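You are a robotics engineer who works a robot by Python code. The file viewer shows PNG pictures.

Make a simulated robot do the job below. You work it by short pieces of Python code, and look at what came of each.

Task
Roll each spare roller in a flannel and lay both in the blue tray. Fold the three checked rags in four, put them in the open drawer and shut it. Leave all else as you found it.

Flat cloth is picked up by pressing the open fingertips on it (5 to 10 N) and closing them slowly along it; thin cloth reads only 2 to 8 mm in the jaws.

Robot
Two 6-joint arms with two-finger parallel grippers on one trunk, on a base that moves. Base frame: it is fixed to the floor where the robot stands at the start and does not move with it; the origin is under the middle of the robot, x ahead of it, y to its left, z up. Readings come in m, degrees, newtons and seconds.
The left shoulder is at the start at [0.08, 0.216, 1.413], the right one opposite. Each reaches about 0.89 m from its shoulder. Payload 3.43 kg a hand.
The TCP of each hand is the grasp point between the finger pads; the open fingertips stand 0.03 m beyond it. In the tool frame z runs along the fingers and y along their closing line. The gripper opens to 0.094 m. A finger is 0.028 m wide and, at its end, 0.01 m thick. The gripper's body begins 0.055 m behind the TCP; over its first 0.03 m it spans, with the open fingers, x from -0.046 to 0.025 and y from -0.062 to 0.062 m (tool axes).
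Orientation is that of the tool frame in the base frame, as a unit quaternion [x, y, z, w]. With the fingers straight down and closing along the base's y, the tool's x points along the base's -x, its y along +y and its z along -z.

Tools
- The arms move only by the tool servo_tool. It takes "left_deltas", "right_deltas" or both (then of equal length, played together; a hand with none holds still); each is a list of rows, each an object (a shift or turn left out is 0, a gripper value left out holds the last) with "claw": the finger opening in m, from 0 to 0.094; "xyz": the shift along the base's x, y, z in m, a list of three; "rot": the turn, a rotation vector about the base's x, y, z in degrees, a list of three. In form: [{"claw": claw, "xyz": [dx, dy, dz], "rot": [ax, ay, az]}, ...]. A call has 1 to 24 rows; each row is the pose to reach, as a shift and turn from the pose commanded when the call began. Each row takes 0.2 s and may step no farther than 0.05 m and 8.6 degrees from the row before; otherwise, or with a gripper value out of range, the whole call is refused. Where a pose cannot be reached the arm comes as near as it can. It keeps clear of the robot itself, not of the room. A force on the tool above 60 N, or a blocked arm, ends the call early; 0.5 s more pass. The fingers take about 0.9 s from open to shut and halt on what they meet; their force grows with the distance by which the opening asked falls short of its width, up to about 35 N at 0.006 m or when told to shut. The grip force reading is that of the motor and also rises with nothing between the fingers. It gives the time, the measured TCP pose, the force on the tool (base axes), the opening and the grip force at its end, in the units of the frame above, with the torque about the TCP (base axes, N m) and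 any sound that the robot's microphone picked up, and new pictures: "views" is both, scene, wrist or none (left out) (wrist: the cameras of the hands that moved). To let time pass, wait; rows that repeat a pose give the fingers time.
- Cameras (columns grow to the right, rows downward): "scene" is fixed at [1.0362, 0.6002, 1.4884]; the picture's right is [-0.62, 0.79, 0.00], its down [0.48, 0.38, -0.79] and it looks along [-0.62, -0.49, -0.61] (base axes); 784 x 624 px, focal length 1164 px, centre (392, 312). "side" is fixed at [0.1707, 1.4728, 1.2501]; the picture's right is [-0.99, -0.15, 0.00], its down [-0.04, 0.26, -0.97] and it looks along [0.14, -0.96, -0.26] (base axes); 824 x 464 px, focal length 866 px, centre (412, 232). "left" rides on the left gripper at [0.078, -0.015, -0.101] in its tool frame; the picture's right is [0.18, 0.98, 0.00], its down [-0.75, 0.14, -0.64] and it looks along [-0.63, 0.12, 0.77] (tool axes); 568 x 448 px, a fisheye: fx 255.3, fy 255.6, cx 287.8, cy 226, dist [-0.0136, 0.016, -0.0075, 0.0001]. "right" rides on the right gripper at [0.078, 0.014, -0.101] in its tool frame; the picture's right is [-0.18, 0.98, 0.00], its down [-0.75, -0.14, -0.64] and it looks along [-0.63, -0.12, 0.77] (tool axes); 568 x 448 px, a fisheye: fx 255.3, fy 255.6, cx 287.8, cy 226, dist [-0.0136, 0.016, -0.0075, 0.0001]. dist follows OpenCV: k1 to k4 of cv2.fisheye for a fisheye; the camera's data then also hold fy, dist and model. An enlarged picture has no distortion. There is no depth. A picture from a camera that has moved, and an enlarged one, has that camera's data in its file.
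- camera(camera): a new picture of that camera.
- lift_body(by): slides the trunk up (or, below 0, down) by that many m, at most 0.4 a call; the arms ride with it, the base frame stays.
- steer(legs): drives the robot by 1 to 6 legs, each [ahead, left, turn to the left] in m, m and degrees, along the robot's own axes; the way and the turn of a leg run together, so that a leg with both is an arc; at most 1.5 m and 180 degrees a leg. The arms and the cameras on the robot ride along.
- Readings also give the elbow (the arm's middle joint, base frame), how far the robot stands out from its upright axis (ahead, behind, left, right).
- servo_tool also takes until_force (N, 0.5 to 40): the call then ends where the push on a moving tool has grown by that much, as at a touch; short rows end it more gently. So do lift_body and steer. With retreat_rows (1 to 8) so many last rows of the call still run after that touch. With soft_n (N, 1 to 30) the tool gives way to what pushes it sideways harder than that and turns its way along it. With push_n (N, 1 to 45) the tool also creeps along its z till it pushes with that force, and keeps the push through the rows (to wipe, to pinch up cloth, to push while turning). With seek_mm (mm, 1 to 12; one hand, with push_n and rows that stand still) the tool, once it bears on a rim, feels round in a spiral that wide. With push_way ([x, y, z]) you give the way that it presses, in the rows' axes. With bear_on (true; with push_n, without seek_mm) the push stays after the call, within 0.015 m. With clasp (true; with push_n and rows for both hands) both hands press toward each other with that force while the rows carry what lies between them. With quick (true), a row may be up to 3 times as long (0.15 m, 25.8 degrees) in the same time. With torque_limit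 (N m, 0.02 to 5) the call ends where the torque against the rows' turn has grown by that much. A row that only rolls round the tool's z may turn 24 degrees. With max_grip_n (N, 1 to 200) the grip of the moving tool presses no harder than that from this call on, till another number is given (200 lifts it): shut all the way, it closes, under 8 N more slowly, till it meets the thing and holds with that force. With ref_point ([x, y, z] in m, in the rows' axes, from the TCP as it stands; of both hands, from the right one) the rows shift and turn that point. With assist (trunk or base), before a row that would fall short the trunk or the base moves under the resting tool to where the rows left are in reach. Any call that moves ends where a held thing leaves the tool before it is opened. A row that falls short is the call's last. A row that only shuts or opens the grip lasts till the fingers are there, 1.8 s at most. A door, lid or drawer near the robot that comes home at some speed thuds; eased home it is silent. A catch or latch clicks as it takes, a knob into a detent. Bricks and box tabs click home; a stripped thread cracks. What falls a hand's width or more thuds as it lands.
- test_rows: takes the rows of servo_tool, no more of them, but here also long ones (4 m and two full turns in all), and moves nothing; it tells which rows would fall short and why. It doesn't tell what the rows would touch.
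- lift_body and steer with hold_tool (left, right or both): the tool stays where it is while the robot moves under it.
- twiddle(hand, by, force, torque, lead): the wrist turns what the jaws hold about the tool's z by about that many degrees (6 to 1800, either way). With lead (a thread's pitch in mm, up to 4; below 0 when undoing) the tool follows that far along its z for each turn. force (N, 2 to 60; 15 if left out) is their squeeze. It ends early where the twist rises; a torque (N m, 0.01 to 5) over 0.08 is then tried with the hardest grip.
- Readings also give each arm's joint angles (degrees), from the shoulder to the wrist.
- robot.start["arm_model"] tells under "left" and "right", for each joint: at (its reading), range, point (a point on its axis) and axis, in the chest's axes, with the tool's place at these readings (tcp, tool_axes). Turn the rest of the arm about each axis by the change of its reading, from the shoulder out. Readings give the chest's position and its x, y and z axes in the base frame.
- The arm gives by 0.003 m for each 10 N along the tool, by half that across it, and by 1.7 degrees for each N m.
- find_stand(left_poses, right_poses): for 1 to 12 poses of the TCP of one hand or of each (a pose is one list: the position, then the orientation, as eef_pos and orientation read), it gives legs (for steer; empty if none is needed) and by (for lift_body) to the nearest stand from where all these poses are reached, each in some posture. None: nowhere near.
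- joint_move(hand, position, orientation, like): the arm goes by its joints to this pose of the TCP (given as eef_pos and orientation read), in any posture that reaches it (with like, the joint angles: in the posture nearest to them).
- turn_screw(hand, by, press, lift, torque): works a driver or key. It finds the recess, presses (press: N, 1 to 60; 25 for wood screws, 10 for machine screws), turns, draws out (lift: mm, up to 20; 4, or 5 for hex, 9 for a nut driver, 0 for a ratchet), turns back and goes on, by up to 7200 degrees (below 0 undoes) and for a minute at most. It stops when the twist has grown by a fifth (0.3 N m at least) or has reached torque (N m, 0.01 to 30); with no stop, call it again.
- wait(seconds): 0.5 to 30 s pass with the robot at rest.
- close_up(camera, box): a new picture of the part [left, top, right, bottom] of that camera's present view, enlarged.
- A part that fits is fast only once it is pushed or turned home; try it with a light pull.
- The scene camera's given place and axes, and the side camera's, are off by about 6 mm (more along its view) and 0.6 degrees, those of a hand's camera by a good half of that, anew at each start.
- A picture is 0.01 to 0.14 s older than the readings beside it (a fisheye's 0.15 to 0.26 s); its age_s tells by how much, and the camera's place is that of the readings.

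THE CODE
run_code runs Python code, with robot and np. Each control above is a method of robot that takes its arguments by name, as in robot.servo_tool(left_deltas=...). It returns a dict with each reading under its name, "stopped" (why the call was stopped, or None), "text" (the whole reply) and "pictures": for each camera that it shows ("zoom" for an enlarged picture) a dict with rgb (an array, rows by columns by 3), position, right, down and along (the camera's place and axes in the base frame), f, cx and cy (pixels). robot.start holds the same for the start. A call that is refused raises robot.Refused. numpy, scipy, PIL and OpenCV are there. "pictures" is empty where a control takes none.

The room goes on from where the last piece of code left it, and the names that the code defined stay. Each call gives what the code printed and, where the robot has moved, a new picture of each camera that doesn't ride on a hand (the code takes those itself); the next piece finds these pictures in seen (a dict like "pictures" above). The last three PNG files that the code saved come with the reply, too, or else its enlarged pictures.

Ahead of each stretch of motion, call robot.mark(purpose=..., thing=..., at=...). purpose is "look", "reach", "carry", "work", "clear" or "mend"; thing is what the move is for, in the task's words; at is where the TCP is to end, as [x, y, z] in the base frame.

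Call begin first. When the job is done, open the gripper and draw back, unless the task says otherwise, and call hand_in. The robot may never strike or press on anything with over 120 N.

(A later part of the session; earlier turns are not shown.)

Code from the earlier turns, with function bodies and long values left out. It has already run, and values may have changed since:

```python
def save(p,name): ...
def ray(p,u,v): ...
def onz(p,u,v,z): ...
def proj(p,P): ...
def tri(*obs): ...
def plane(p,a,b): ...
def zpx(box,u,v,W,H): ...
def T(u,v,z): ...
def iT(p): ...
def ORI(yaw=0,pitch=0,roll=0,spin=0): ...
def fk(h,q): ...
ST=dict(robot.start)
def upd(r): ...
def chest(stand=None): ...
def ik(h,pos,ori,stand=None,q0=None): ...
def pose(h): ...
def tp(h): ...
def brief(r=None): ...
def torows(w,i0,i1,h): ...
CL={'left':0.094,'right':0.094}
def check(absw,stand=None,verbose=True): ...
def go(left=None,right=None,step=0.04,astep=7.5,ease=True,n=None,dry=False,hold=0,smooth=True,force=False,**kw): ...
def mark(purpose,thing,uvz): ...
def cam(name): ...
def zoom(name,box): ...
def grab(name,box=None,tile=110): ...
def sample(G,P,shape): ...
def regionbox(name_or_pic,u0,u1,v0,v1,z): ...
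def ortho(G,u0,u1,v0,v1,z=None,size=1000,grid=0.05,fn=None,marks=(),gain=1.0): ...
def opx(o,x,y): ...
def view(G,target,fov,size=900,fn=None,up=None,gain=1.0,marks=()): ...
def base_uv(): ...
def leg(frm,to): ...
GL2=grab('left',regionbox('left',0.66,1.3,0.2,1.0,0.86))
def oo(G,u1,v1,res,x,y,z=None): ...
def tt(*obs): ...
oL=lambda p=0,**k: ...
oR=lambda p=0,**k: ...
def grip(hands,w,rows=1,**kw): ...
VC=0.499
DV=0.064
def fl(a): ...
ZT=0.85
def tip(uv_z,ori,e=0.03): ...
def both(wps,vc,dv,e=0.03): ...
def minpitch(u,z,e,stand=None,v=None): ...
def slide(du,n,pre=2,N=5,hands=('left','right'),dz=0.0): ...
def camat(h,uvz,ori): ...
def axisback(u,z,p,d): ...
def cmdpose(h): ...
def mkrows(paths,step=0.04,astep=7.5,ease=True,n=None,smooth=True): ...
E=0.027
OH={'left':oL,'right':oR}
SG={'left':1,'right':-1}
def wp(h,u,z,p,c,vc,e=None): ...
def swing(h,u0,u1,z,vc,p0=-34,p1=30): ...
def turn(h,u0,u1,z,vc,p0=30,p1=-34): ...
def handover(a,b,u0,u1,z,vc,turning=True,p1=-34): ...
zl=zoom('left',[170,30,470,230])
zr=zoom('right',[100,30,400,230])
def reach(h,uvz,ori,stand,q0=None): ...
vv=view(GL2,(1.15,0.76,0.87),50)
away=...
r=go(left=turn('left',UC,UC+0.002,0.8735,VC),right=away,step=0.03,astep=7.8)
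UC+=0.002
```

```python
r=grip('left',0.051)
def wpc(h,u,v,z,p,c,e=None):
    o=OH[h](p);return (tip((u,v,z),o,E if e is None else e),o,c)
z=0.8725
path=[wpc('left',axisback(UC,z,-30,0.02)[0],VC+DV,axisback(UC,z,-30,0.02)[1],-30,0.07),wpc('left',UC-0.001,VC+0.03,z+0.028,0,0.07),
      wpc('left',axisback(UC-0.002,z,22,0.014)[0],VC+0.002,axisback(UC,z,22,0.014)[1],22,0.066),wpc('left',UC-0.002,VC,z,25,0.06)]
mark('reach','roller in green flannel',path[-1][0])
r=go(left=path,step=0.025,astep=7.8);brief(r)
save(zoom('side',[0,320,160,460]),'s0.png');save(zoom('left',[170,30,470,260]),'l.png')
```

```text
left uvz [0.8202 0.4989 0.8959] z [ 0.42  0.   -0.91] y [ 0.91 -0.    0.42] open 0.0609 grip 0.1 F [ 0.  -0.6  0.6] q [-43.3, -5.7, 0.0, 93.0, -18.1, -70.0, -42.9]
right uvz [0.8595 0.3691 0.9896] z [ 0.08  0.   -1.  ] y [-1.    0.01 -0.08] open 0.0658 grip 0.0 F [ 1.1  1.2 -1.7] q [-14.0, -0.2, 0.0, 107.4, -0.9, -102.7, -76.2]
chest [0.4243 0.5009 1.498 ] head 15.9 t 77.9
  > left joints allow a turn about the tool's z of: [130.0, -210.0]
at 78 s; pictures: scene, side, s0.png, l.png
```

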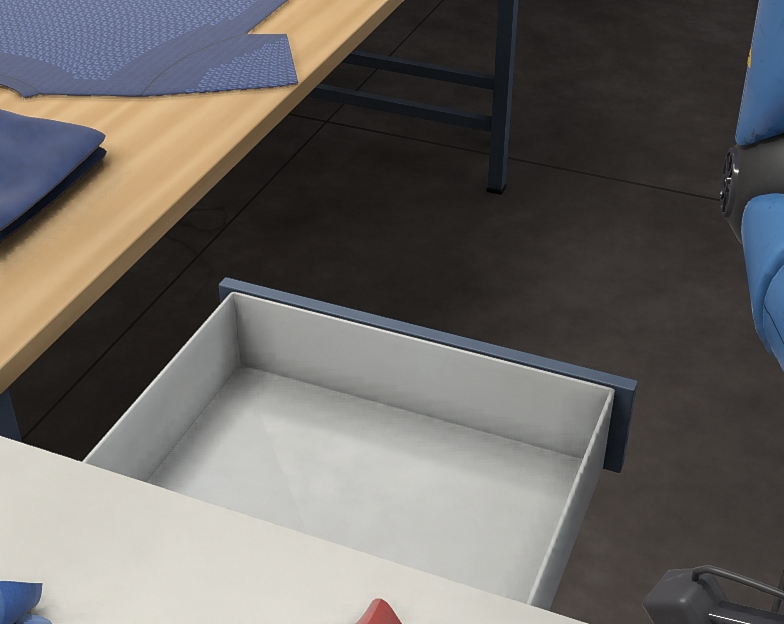

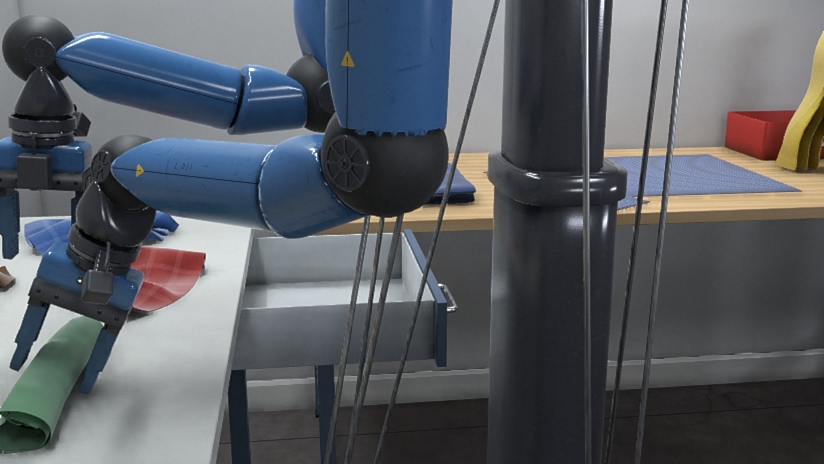

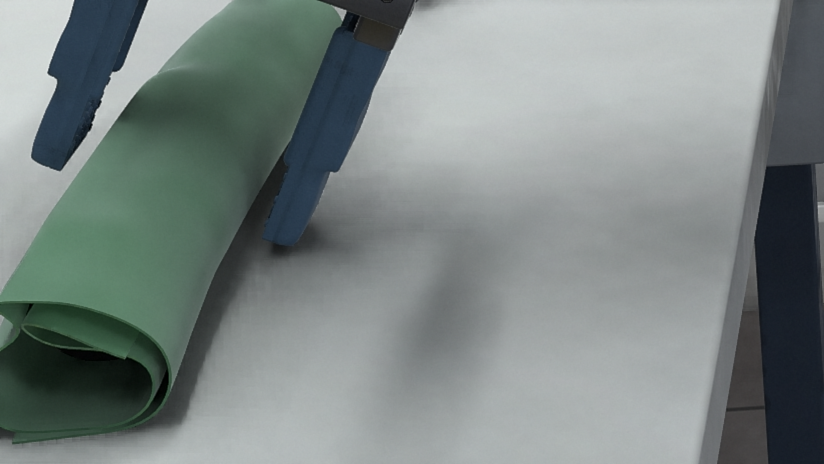

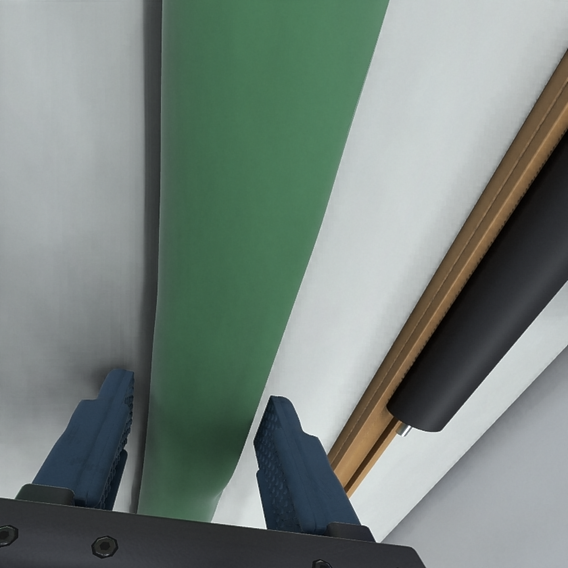

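```python
r=go(left=[wpc('left',UC-0.001,VC,0.871,24,0.0)],n=2,hold=3,max_grip_n=22);brief(r)
if 0.038<ST['left_opening']<0.056:
    pl=[wpc('left',UC-0.002,VC,0.90,22,None),wpc('left',UC+0.005,VC+0.05,0.99,18,None),wpc('left',0.90,0.60,1.065,18,None)]
    mark('carry','roller in green flannel',(1.185,0.756,0.905))
    r=go(left=pl,right=[((0.865,0.36,1.01),oR(8),None),((0.89,0.335,1.06),oR(14),None),((0.92,0.33,1.09),oR(18),None)],step=0.035);brief(r)
save(cam('left'),'l.png');save(cam('right'),'r.png')
```

```text
left uvz [0.8228 0.4991 0.8957] z [ 0.4  -0.   -0.91] y [0.91 0.   0.4 ] open 0.042 grip 21.0 F [-0.3 -0.6  0.7] q [-42.4, -5.2, 0.0, 92.8, -16.8, -70.3, -44.1]
right uvz [0.8595 0.3691 0.9896] z [ 0.08  0.   -1.  ] y [-1.    0.01 -0.08] open 0.0658 grip 0.0 F [ 1.   1.2 -1.7] q [-14.0, -0.2, 0.0, 107.4, -0.9, -102.7, -76.2]
chest [0.4243 0.5009 1.498 ] head 15.9 t 79.3
  > left joints allow a turn about the tool's z of: [120.0, -210.0]
left uvz [0.8909 0.6005 1.091 ] z [ 0.31 -0.   -0.95] y [ 0.95 -0.    0.31] open 0.042 grip 21.4 F [-0.6 -0.7 -4. ] q [-19.4, 3.3, 0.0, 120.8, -6.0, -106.6, -73.3]
right uvz [0.92   0.3307 1.0904] z [ 0.31  0.   -0.95] y [-0.95 -0.   -0.31] open 0.0658 grip 0.0 F [ 1.2  0.7 -2.7] q [-7.6, 5.5, 0.0, 118.1, -2.4, -105.6, -84.0]
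chest [0.4238 0.5009 1.498 ] head 15.9 t 81.5
  > left joints allow a turn about the tool's z of: [90.0, -240.0]
  > right joints allow a turn about the tool's z of: [250.0, -80.0]
at 82 s; pictures: scene, side, l.png, r.png
```

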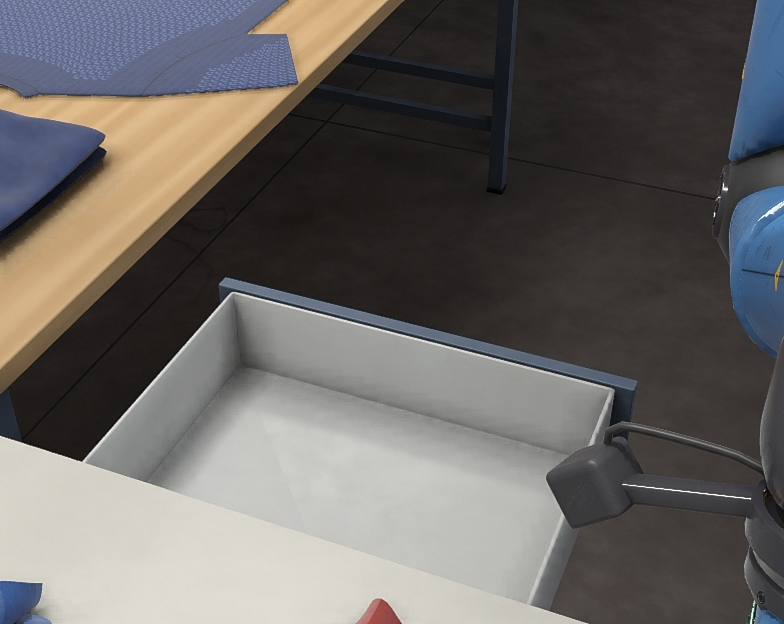

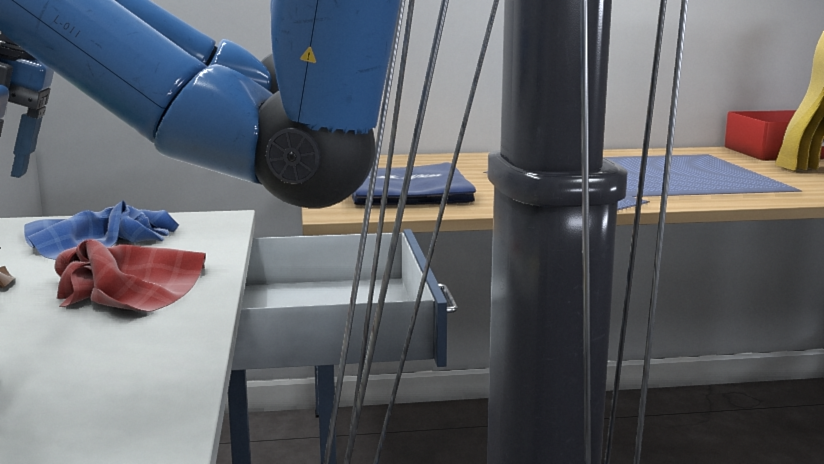

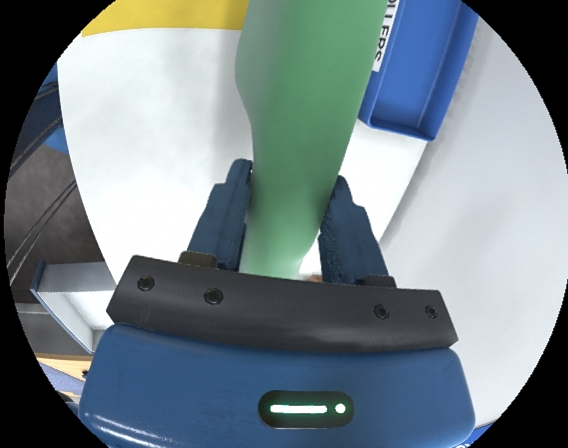

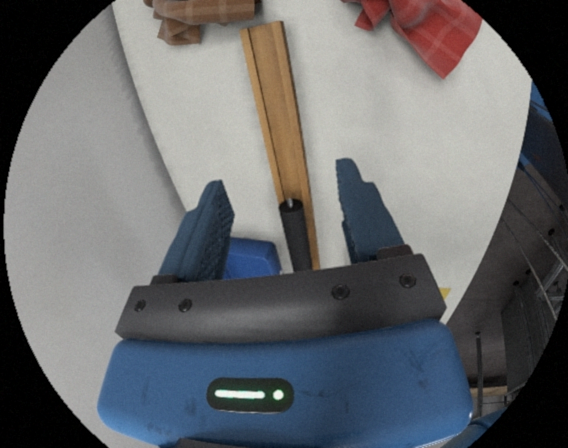

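```python
r=upd(robot.steer(legs=[leg(base_uv(),(0.485,0.64,0))]));print(r['stopped'],base_uv())
r=upd(robot.lift_body(by=-0.078));brief(r)
pl=[wpc('left',1.08,0.75,0.975,15,None),wpc('left',1.175,0.756,0.945,14,None)]
pr=[((1.0,0.53,0.985),oR(8),None),((1.014,0.562,0.945),oR(2),None)]
r=go(left=pl,right=pr,step=0.035);brief(r)
save(cam('left'),'l.png');save(cam('right'),'r.png')
o=ortho('right',0.93,1.10,0.43,0.70,z=0.878,fn='a.png',size=800,grid=0.02,gain=1.5)
```

```text
None [0.482  0.6363 0.    ]
left uvz [0.9516 0.7392 1.0127] z [ 0.31 -0.   -0.95] y [0.95 0.   0.31] open 0.042 grip 21.1 F [ 1.4 -1.2 -4.5] q [-19.5, 3.4, 0.0, 120.7, -6.1, -106.6, -73.2]
right uvz [0.9819 0.4698 1.0127] z [ 0.31  0.   -0.95] y [-0.95 -0.01 -0.31] open 0.0658 grip 0.0 F [-0.2  0.7 -1.9] q [-7.6, 5.6, 0.0, 118.1, -2.4, -105.8, -84.0]
chest [0.485  0.638  1.4197] head 16.2 t 89.4
left uvz [1.1678 0.7564 0.9704] z [ 0.24  0.   -0.97] y [ 0.97 -0.    0.24] open 0.0423 grip 21.3 F [-0.7 -0.7 -4. ] q [-10.0, 36.2, 0.0, 64.1, -2.6, -86.6, -80.3]
right uvz [1.0125 0.5625 0.9448] z [ 0.03 -0.   -1.  ] y [-1.   -0.   -0.03] open 0.0658 grip 0.0 F [-0.7  0.  -2.3] q [-17.7, 18.4, 0.0, 89.5, -0.8, -106.0, -72.5]
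chest [0.4841 0.6381 1.4197] head 16.2 t 91.8
  > left joints allow a turn about the tool's z of: [90.0, -250.0]
  > right joints allow a turn about the tool's z of: [240.0, -100.0]
at 92 s; pictures: scene, side, l.png, r.png, a.png
```

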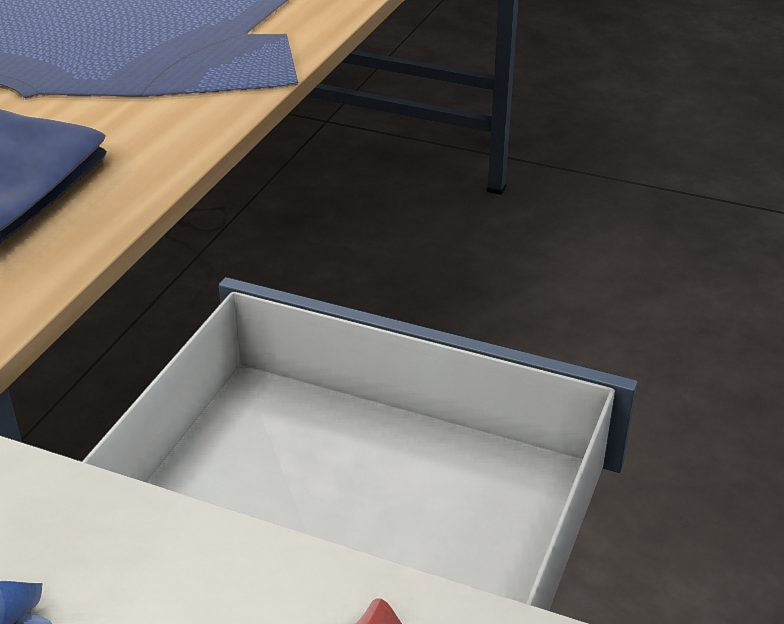

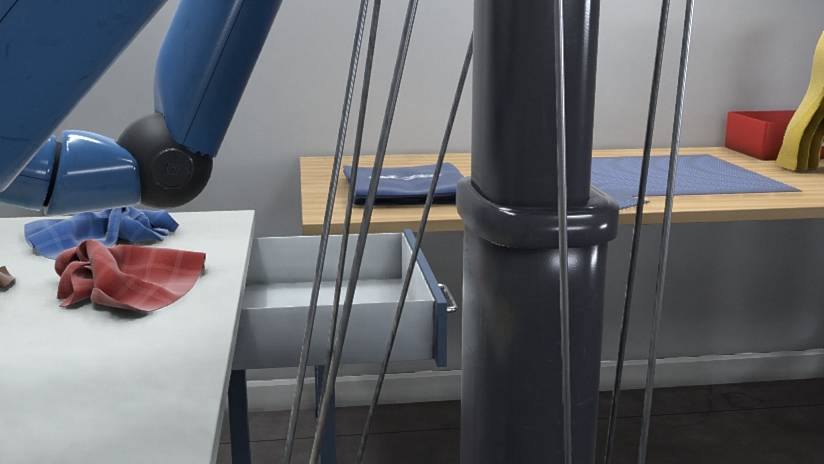

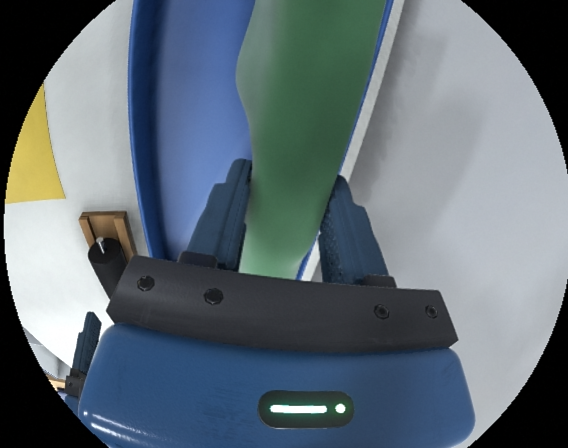

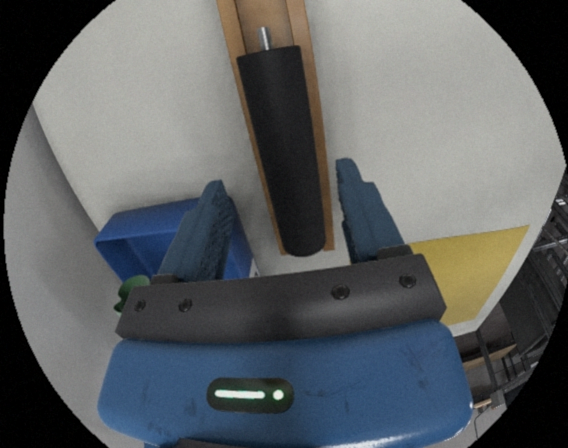

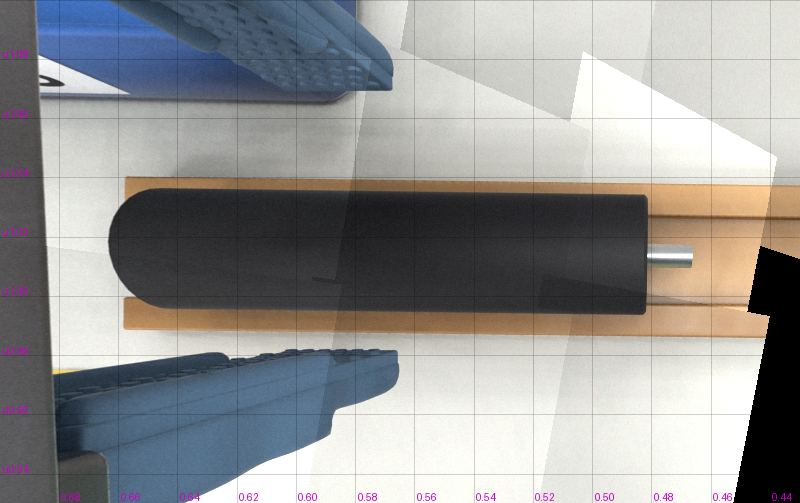

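```python
v=view('right',(1.17,0.63,0.92),30,fn='a.png',gain=1.6,size=700)
o=ortho('left',1.04,1.28,0.58,0.95,z=0.899,fn='b.png',size=800,grid=0.02)
```

```text
at 92 s; pictures: a.png, b.png
```

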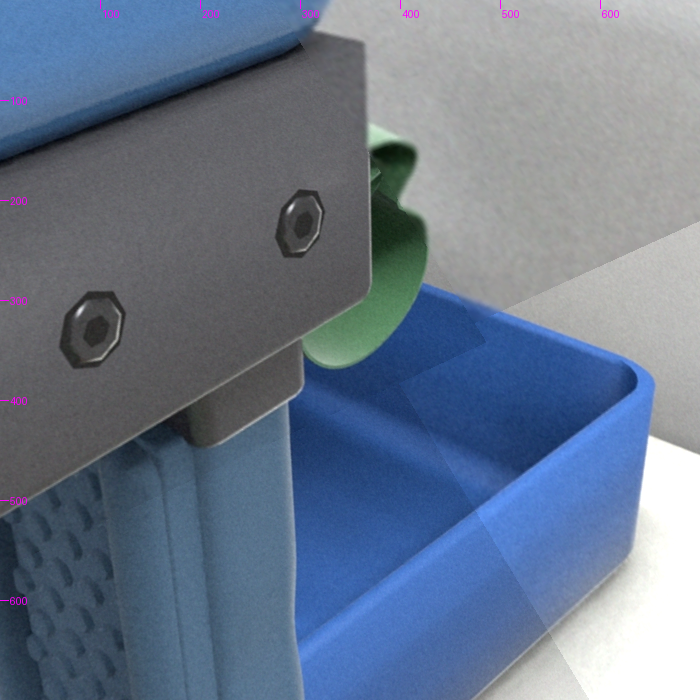

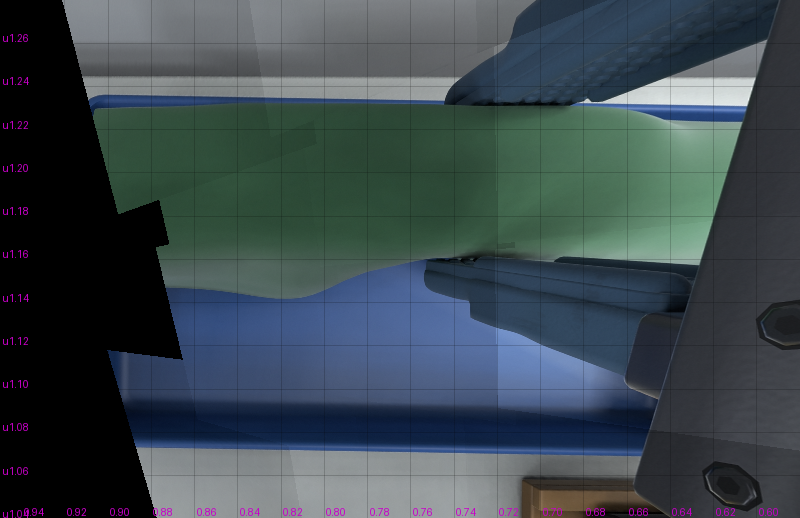

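```python
mark('carry','roller in green flannel',(1.18,0.755,0.901))
r=go(left=[wpc('left',1.188,0.755,0.915,13,None),wpc('left',1.189,0.755,0.897,13,None),wpc('left',1.171,0.755,0.879,12,None)],step=0.012);brief(r)
r=go(left=[wpc('left',1.170,0.755,0.869,12,None)],step=0.003,ease=False,until_force=5);brief(r)
p=tp('left')
if r['stopped']:
    r=go(left=[(p+[0.017,0,0],None,None)],step=0.008);brief(r)
save(cam('left'),'l.png');v=view('right',(1.17,0.63,0.89),30,fn='a.png',gain=1.6,size=700)
```

```text
left uvz [1.1654 0.7549 0.904 ] z [ 0.21 -0.   -0.98] y [0.98 0.01 0.21] open 0.0423 grip 21.3 F [ 0.7 -1.2 -3.6] q [-10.0, 37.6, 0.0, 50.0, -1.9, -75.5, -79.5]
right uvz [1.013  0.5624 0.9445] z [ 0.03 -0.   -1.  ] y [-1.   -0.   -0.03] open 0.0658 grip 0.1 F [-0.8  0.  -2.1] q [-17.6, 18.4, 0.0, 89.5, -0.8, -106.0, -72.5]
chest [0.4849 0.6381 1.4197] head 16.2 t 94.3
  > left joints allow a turn about the tool's z of: [90.0, -250.0]
STOPPED: stopped in row 3 (left hand): the force on the tool changed by as much as was asked; the commanded pose now lies on the row's line, as far along as the tool got
left uvz [1.1655 0.7546 0.9019] z [ 0.21 -0.   -0.98] y [ 0.98 -0.    0.21] open 0.0423 grip 21.4 F [ 0.5 -0.7 -2. ] q [-10.0, 37.9, 0.0, 49.0, -2.0, -75.1, -79.7]
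right uvz [1.0128 0.5625 0.9446] z [ 0.03 -0.   -1.  ] y [-1.   -0.   -0.03] open 0.0658 grip 0.0 F [-0.8  0.  -2.1] q [-17.6, 18.4, 0.0, 89.5, -0.8, -106.0, -72.5]
chest [0.4847 0.6381 1.4197] head 16.2 t 95.5
  > left joints allow a turn about the tool's z of: [90.0, -250.0]
  > stopped in row 3 (left hand): the force on the tool changed by as much as was asked; the commanded pose now lies on the row's line, as far along as the tool got
left uvz [1.1821 0.7552 0.9017] z [ 0.21 -0.   -0.98] y [ 0.98 -0.    0.21] open 0.0423 grip 21.8 F [-1.8 -0.1 -4.9] q [-9.7, 42.6, 0.0, 40.3, -2.0, -71.1, -79.9]
right uvz [1.0129 0.5623 0.9446] z [ 0.03 -0.   -1.  ] y [-1.   -0.   -0.03] open 0.0658 grip 0.0 F [-0.9 -0.1 -2.1] q [-17.6, 18.4, 0.0, 89.6, -0.8, -106.0, -72.5]
chest [0.4847 0.638  1.4197] head 16.2 t 96.7
  > left joints allow a turn about the tool's z of: [90.0, -250.0]
at 97 s; pictures: scene, side, l.png, a.png
```

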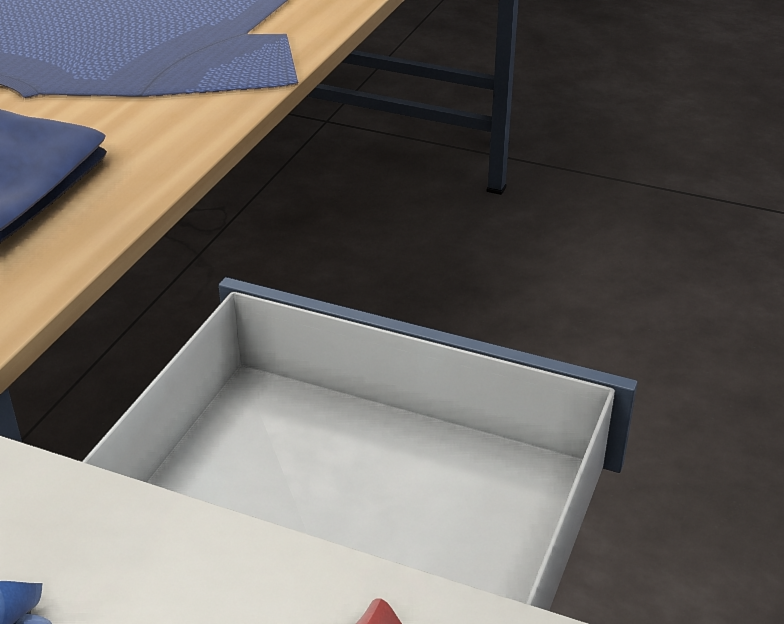

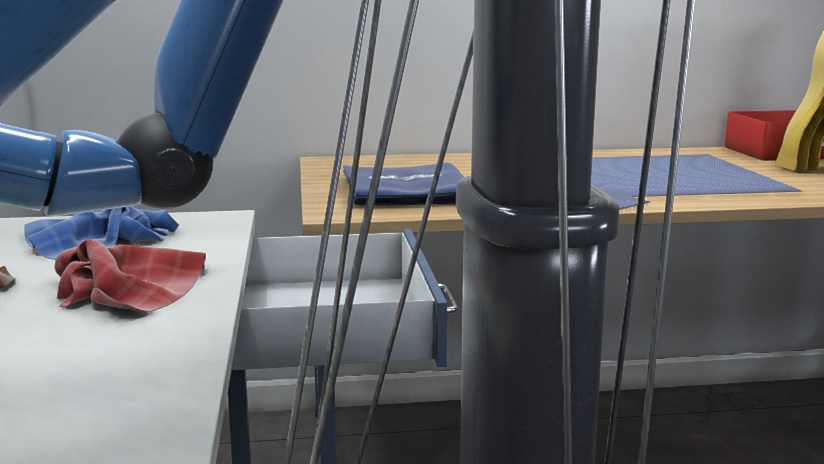

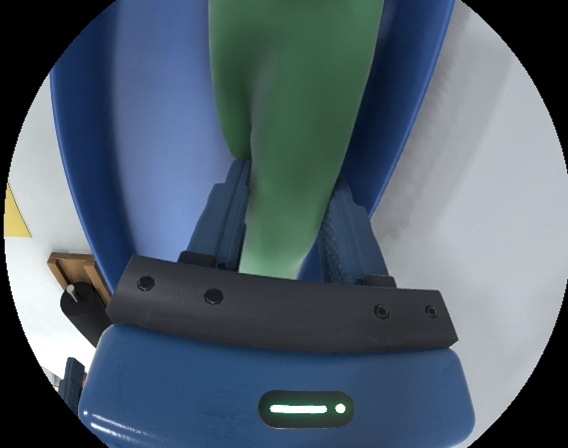

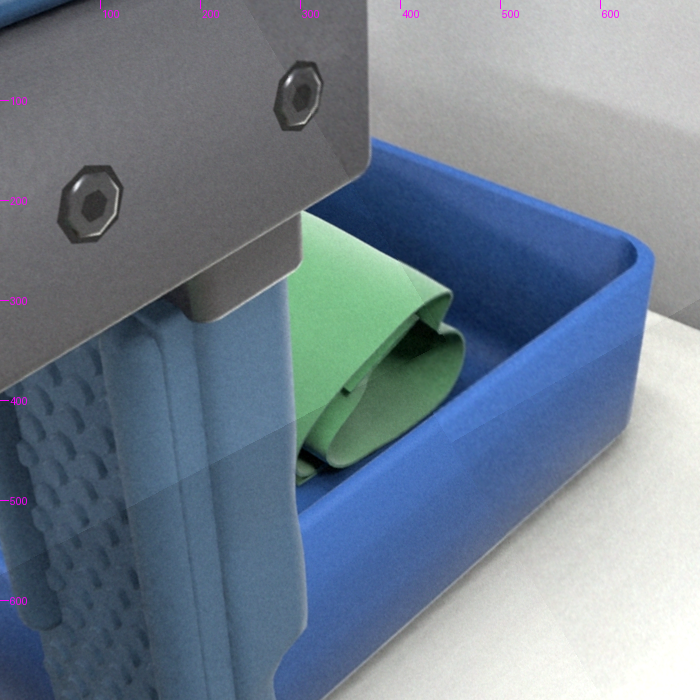

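```python
mark('clear','roller in green flannel',(1.16,0.755,0.97))
r=grip('left',0.053)
mark('reach','spare roller',(1.014,0.562,0.899))
p=tp('left')
r=go(left=[(p+[-0.008,0,0.04],None,None),((1.13,0.775,1.0),oL(12),None)],right=[((1.014,0.562,0.92),oR(1),None),((1.0145,0.562,0.899),oR(0),None)],step=0.025)
r=grip('right',0.0,max_grip_n=25);brief(r)
save(cam('left'),'l.png')
o=ortho('left',1.04,1.28,0.58,0.95,z=0.875,fn='b.png',size=800,grid=0.02)
if 0.034<ST['right_opening']<0.046:
    mark('carry','spare roller',(0.833,0.822,0.895))
    r=go(left=[((1.05,0.79,1.0),oL(10),0.036),((0.87,0.79,0.99),oL(12),None)],right=[((1.01,0.565,0.935),oR(2),None),((0.93,0.60,0.955),oR(6),None)],step=0.035);brief(r)
```

```text
left uvz [1.1291 0.7747 0.9997] z [ 0.21 -0.   -0.98] y [ 0.98 -0.    0.21] open 0.0531 grip 0.1 F [-1.  -1.4 -2.1] q [-8.6, 30.8, 0.0, 79.0, -1.7, -97.9, -81.9]
right uvz [1.0134 0.5617 0.8991] z [-0.01  0.   -1.  ] y [-1.    0.    0.01] open 0.0397 grip 21.4 F [-3.1 -1.3  0. ] q [-17.1, 19.0, 0.0, 80.4, 0.2, -99.8, -72.7]
chest [0.4837 0.6378 1.4197] head 16.2 t 101.4
  > right joints allow a turn about the tool's z of: [240.0, -100.0]
left uvz [0.871  0.7905 0.9899] z [ 0.21  0.01 -0.98] y [ 0.98 -0.    0.21] open 0.0362 grip 0.0 F [ 0.2 -0.4  0.3] q [-13.8, -8.6, 0.0, 130.2, -3.5, -110.0, -77.9]
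right uvz [0.931  0.6002 0.9554] z [ 0.11 -0.   -0.99] y [-0.99  0.   -0.11] open 0.0397 grip 20.9 F [ 0.9  0.9 -4. ] q [-27.3, 7.1, 0.0, 106.7, -3.1, -108.2, -63.7]
chest [0.4843 0.638  1.4197] head 16.2 t 103.7
  > left joints allow a turn about the tool's z of: [90.0, -250.0]
  > right joints allow a turn about the tool's z of: [230.0, -100.0]
at 104 s; pictures: scene, side, l.png, b.png
```

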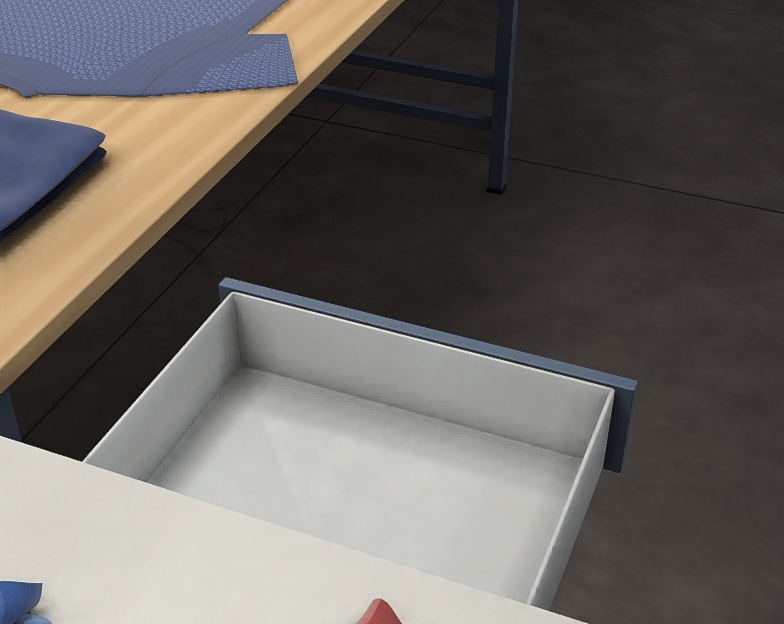

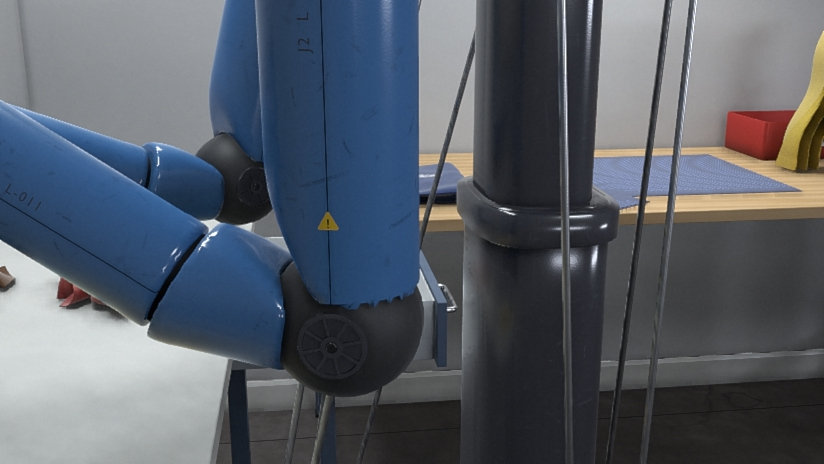

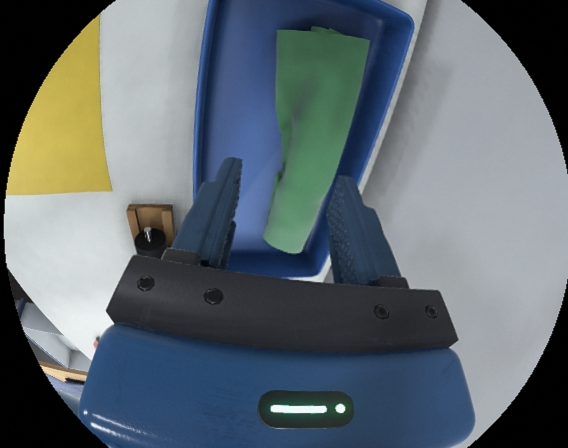

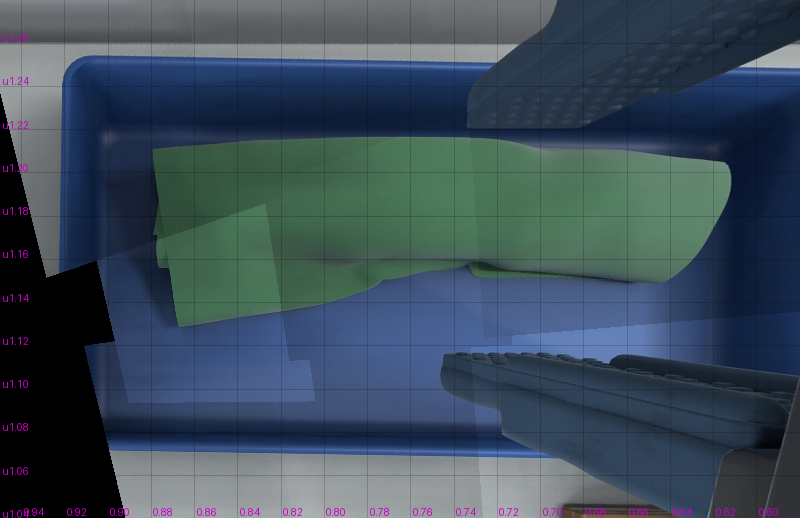

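```python
r=upd(robot.lift_body(by=0.082));print(r['stopped'])
r=upd(robot.steer(legs=[leg(base_uv(),(0.415,0.815,0))]));brief(r);print(base_uv())
o=ortho('left',0.64,1.02,0.66,1.04,fn='a.png',size=800,grid=0.02)
o=ortho('right',0.64,1.02,0.62,1.0,fn='b.png',size=800,grid=0.02)
```

```text
None
left uvz [0.8038 0.9725 1.0717] z [ 0.21  0.   -0.98] y [ 0.98 -0.    0.21] open 0.0362 grip 0.0 F [-0.4 -0.9 -0.3] q [-13.5, -8.6, 0.0, 130.2, -3.0, -109.9, -77.9]
right uvz [0.864  0.7823 1.037 ] z [ 0.11 -0.   -0.99] y [-0.99 -0.   -0.11] open 0.0397 grip 20.8 F [ 3.   0.9 -5. ] q [-27.3, 7.1, 0.0, 106.7, -3.1, -108.1, -63.7]
chest [0.417  0.82   1.5015] head 16.4 t 107.7
[0.4187 0.8188 0.2   ]
at 108 s; pictures: scene, side, a.png, b.png
```

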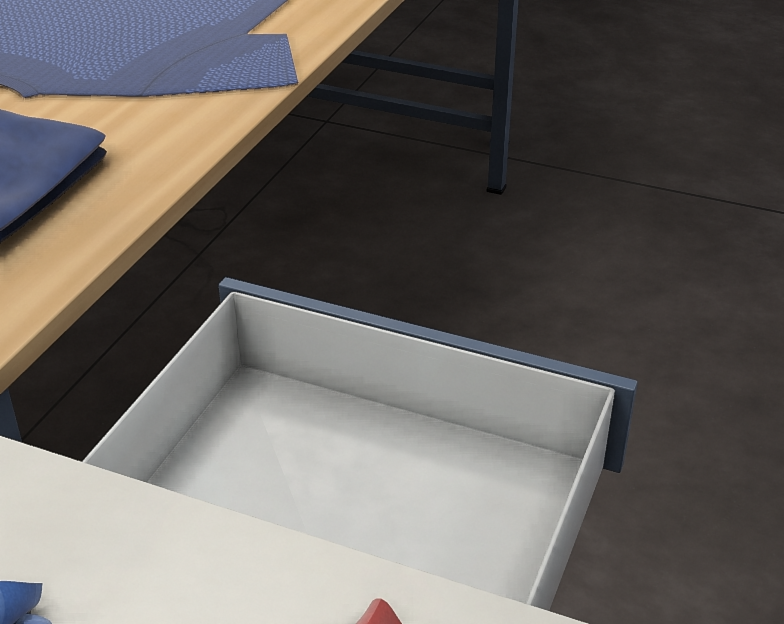

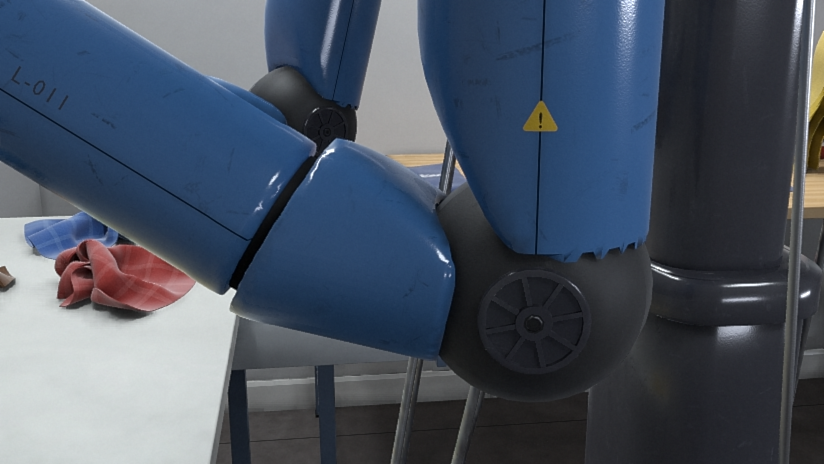

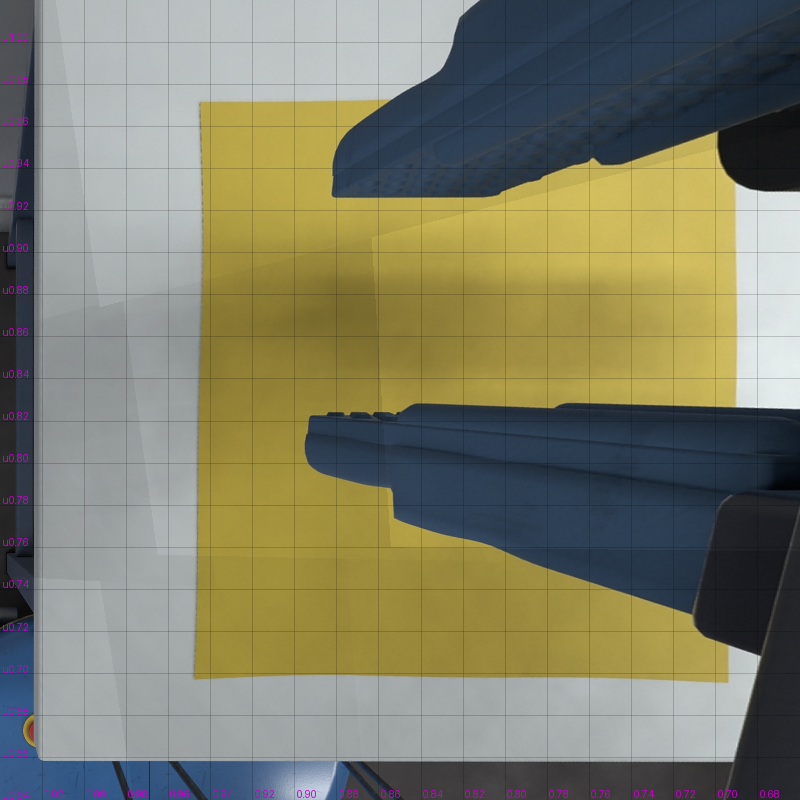

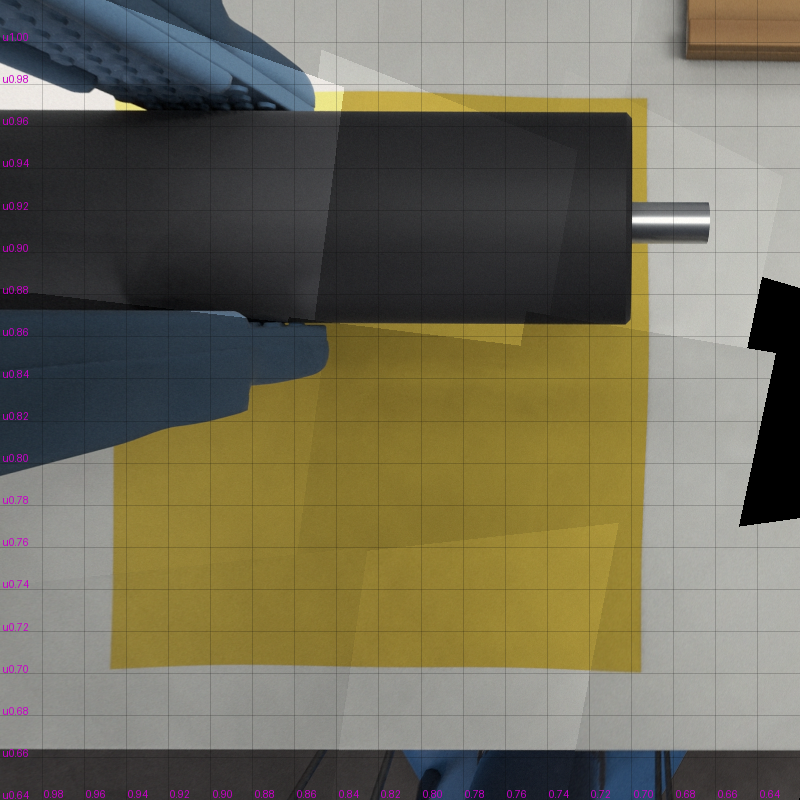

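```python
VC=0.820;UC=0.836
mark('carry','spare roller',(UC,VC,0.891))
r=go(right=[((0.842,0.815,0.95),oR(1),None),((UC,VC,0.897),oR(0),None)],left=[((0.76,0.985,1.0),oL(4),None),((0.735,0.985,0.965),oL(0),None)],step=0.035)
r=go(right=[((UC,VC,0.886),None,None)],step=0.003,ease=False,until_force=5);brief(r)
mark('clear','spare roller',(UC,VC,0.93))
r=grip('right',0.056)
mark('reach','yellow flannel',(0.725,VC-DV,0.8835))
r=go(right=[((UC-0.001,VC-0.004,0.93),oR(),None),((0.765,VC-0.05,0.93),oR(),0.036),((0.725,VC-DV,0.8835),oR(),0.036)],
     left=[((0.73,VC+0.15,0.955),oL(),None),((0.726,VC+0.09,0.925),oL(),0.036),((0.725,VC+DV,0.8835),oL(),0.036)],step=0.03);brief(r)
save(zoom('left',[170,30,470,230]),'l.png');save(zoom('right',[100,30,400,230]),'r.png')
```

```text
STOPPED: stopped in row 3 (right hand): the force on the tool changed by as much as was asked; the commanded pose now lies on the row's line, as far along as the tool got
left uvz [0.736  0.9837 0.9649] z [ 0.  0. -1.] y [1. 0. 0.] open 0.0362 grip 0.1 F [ 0.9 -0.6 -0.5] q [-12.1, -17.7, 0.0, 118.9, -0.2, -101.1, -78.0]
right uvz [0.8371 0.8198 0.8916] z [-0.  0. -1.] y [-1.  0.  0.] open 0.0397 grip 20.8 F [-0.1  2.5 -2.9] q [-32.4, 8.0, 0.0, 79.5, 0.2, -87.5, -57.3]
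chest [0.4178 0.8181 1.5014] head 16.4 t 111.0
  > right joints allow a turn about the tool's z of: [230.0, -110.0]
  > stopped in row 3 (right hand): the force on the tool changed by as much as was asked; the commanded pose now lies on the row's line, as far along as the tool got
left uvz [0.7246 0.8841 0.884 ] z [ 0.  0. -1.] y [1. 0. 0.] open 0.0362 grip 0.0 F [-0.3 -0.4 -0.1] q [-33.5, -12.7, 0.0, 100.2, -0.2, -87.5, -56.6]
right uvz [0.7249 0.7557 0.8836] z [ 0. -0. -1.] y [-1.  0. -0.] open 0.0357 grip 0.1 F [-0.9  1.6 -0.5] q [-34.1, -12.5, 0.0, 99.9, -0.2, -87.3, -55.7]
chest [0.4172 0.8177 1.5015] head 16.4 t 114.4
  > left joints allow a turn about the tool's z of: [110.0, -220.0]
  > right joints allow a turn about the tool's z of: [220.0, -110.0]
at 114 s; pictures: scene, side, l.png, r.png
```

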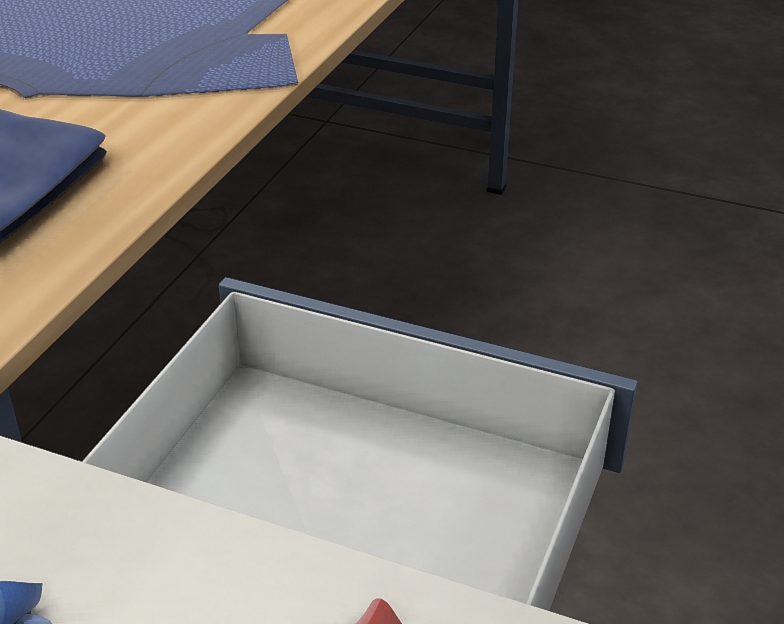

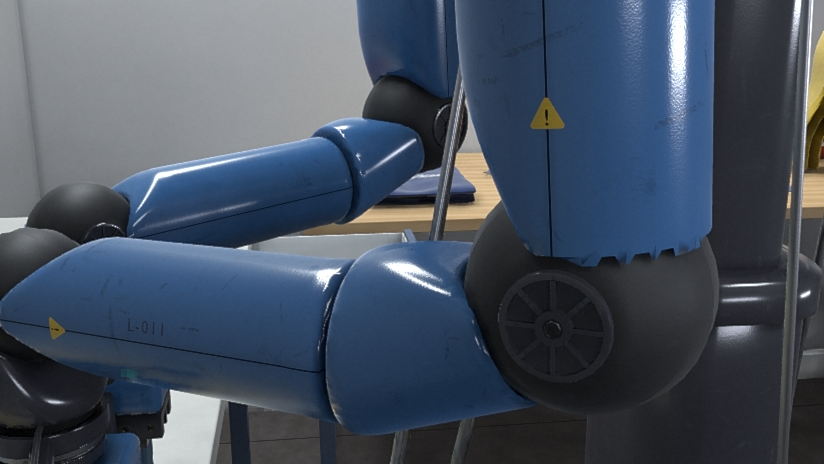

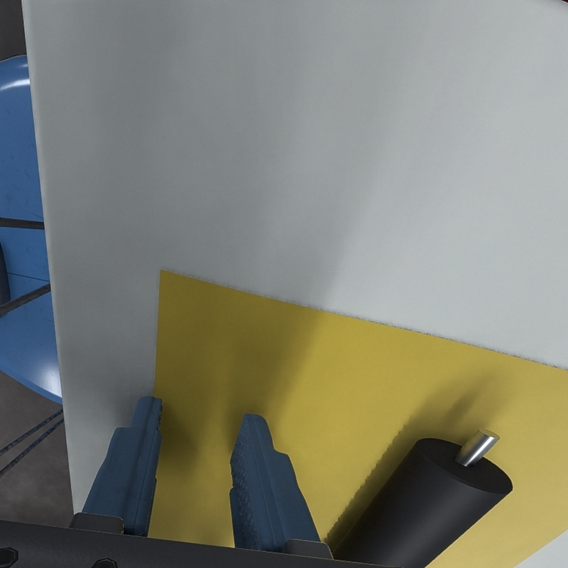

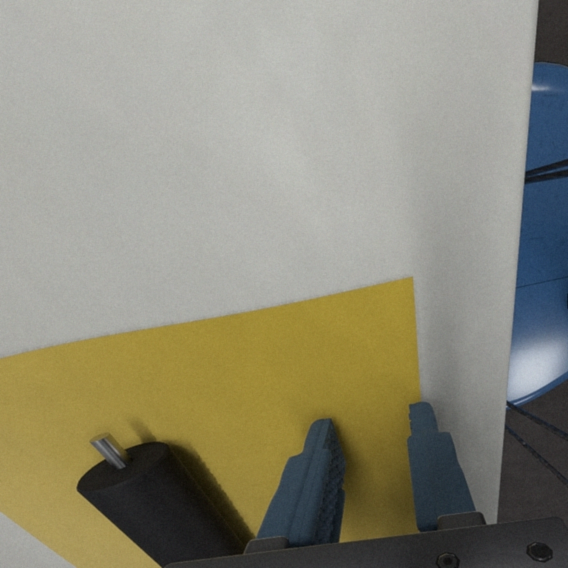

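```python
mark('work','yellow flannel',(0.741,VC-DV,0.881))
pre=[{'xyz':fl(T(0.001,0,-0.002))},{'xyz':fl(T(0.001,0,-0.004))},{'xyz':fl(T(0.001,0,-0.004))}]
rows=pre+[{'claw':w,'xyz':fl(T(0.001+(0.036-max(w,0.005))/2,0,-0.004))} for w in (0.029,0.022,0.014,0.0,0.0,0.0)]
r=upd(robot.servo_tool(left_deltas=rows,right_deltas=rows,push_n=6,max_grip_n=200));CL['left']=CL['right']=0.0;brief(r)
save(zoom('left',[170,30,470,230]),'l.png');save(zoom('right',[100,30,400,230]),'r.png')
```

```text
left uvz [0.7409 0.8835 0.8816] z [ 0.01 -0.   -1.  ] y [1.   0.   0.01] open 0.002 grip 34.6 F [-0.5 -0.5  5.5] q [-31.7, -10.4, 0.0, 97.7, -0.1, -87.1, -58.4]
right uvz [0.7413 0.7562 0.8811] z [-0.  0. -1.] y [-1. -0.  0.] open 0.007 grip 29.3 F [-0.6  1.3  7.5] q [-32.0, -9.9, 0.0, 97.2, 0.1, -87.4, -58.0]
chest [0.416  0.8177 1.5015] head 16.4 t 116.9
  > left joints allow a turn about the tool's z of: [110.0, -230.0]
  > right joints allow a turn about the tool's z of: [230.0, -110.0]
at 117 s; pictures: scene, side, l.png, r.png
```

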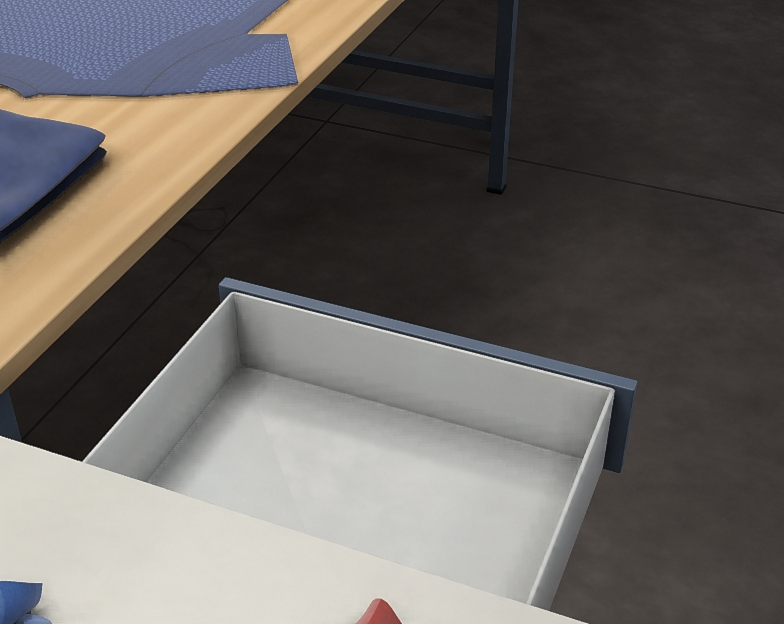

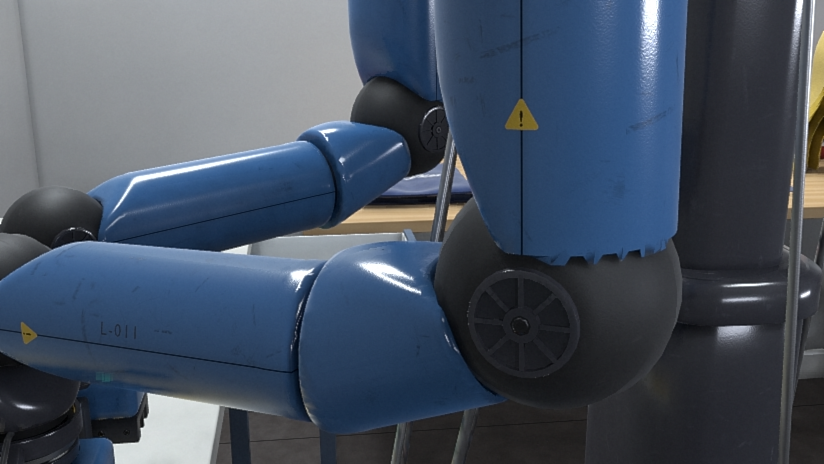

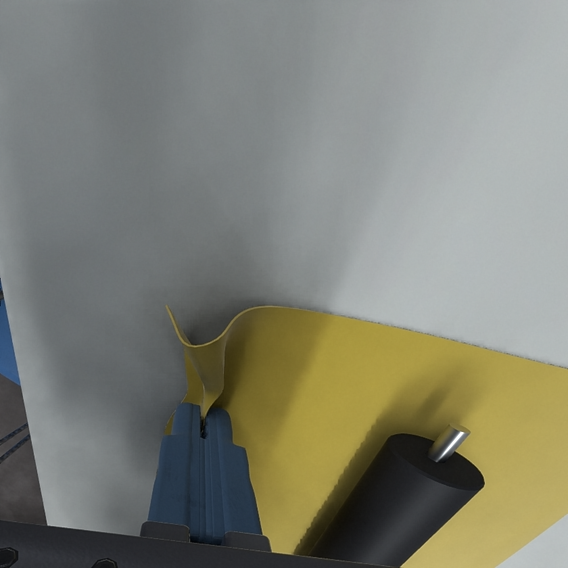

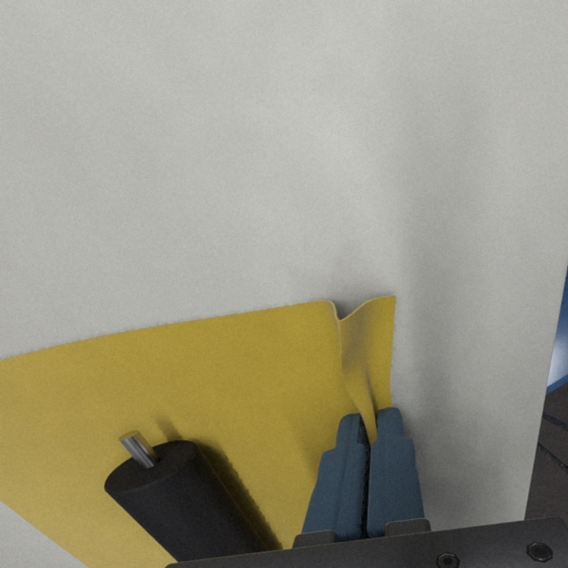

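```python
UC=0.837;ZC=0.8715
w=[(UC-0.088,ZC+0.007,-2,None),(UC-0.067,ZC+0.036,-6,None),(UC-0.022,ZC+0.056,-14,None),(UC+0.014,ZC+0.044,-22,None),(UC+0.025,ZC+0.024,-28,None),(UC+0.025,ZC+0.016,-29,None)]
mark('work','yellow flannel',both(w,VC,DV)['right'][-1][0])
r=go(**both(w,VC,DV),step=0.018,astep=5);brief(r)
save(zoom('left',[170,30,470,230]),'l.png');save(zoom('right',[100,30,400,230]),'r.png')
```

```text
left uvz [0.8776 0.8845 0.9139] z [-0.49  0.   -0.87] y [ 0.87  0.   -0.49] open 0.0017 grip 34.8 F [ 0.4 -2.8  0.4] q [-17.4, 27.8, 0.0, 49.6, 8.6, -105.4, -72.4]
right uvz [0.8775 0.756  0.9138] z [-0.48 -0.   -0.88] y [-0.88  0.    0.48] open 0.0023 grip 12.7 F [1.1 2.4 1.4] q [-17.7, 27.5, 0.0, 50.2, 8.6, -105.2, -71.7]
chest [0.4172 0.8179 1.5015] head 16.4 t 119.8
  > left joints allow a turn about the tool's z of: [100.0, -240.0]
  > right joints allow a turn about the tool's z of: [240.0, -100.0]
at 120 s; pictures: scene, side, l.png, r.png
```

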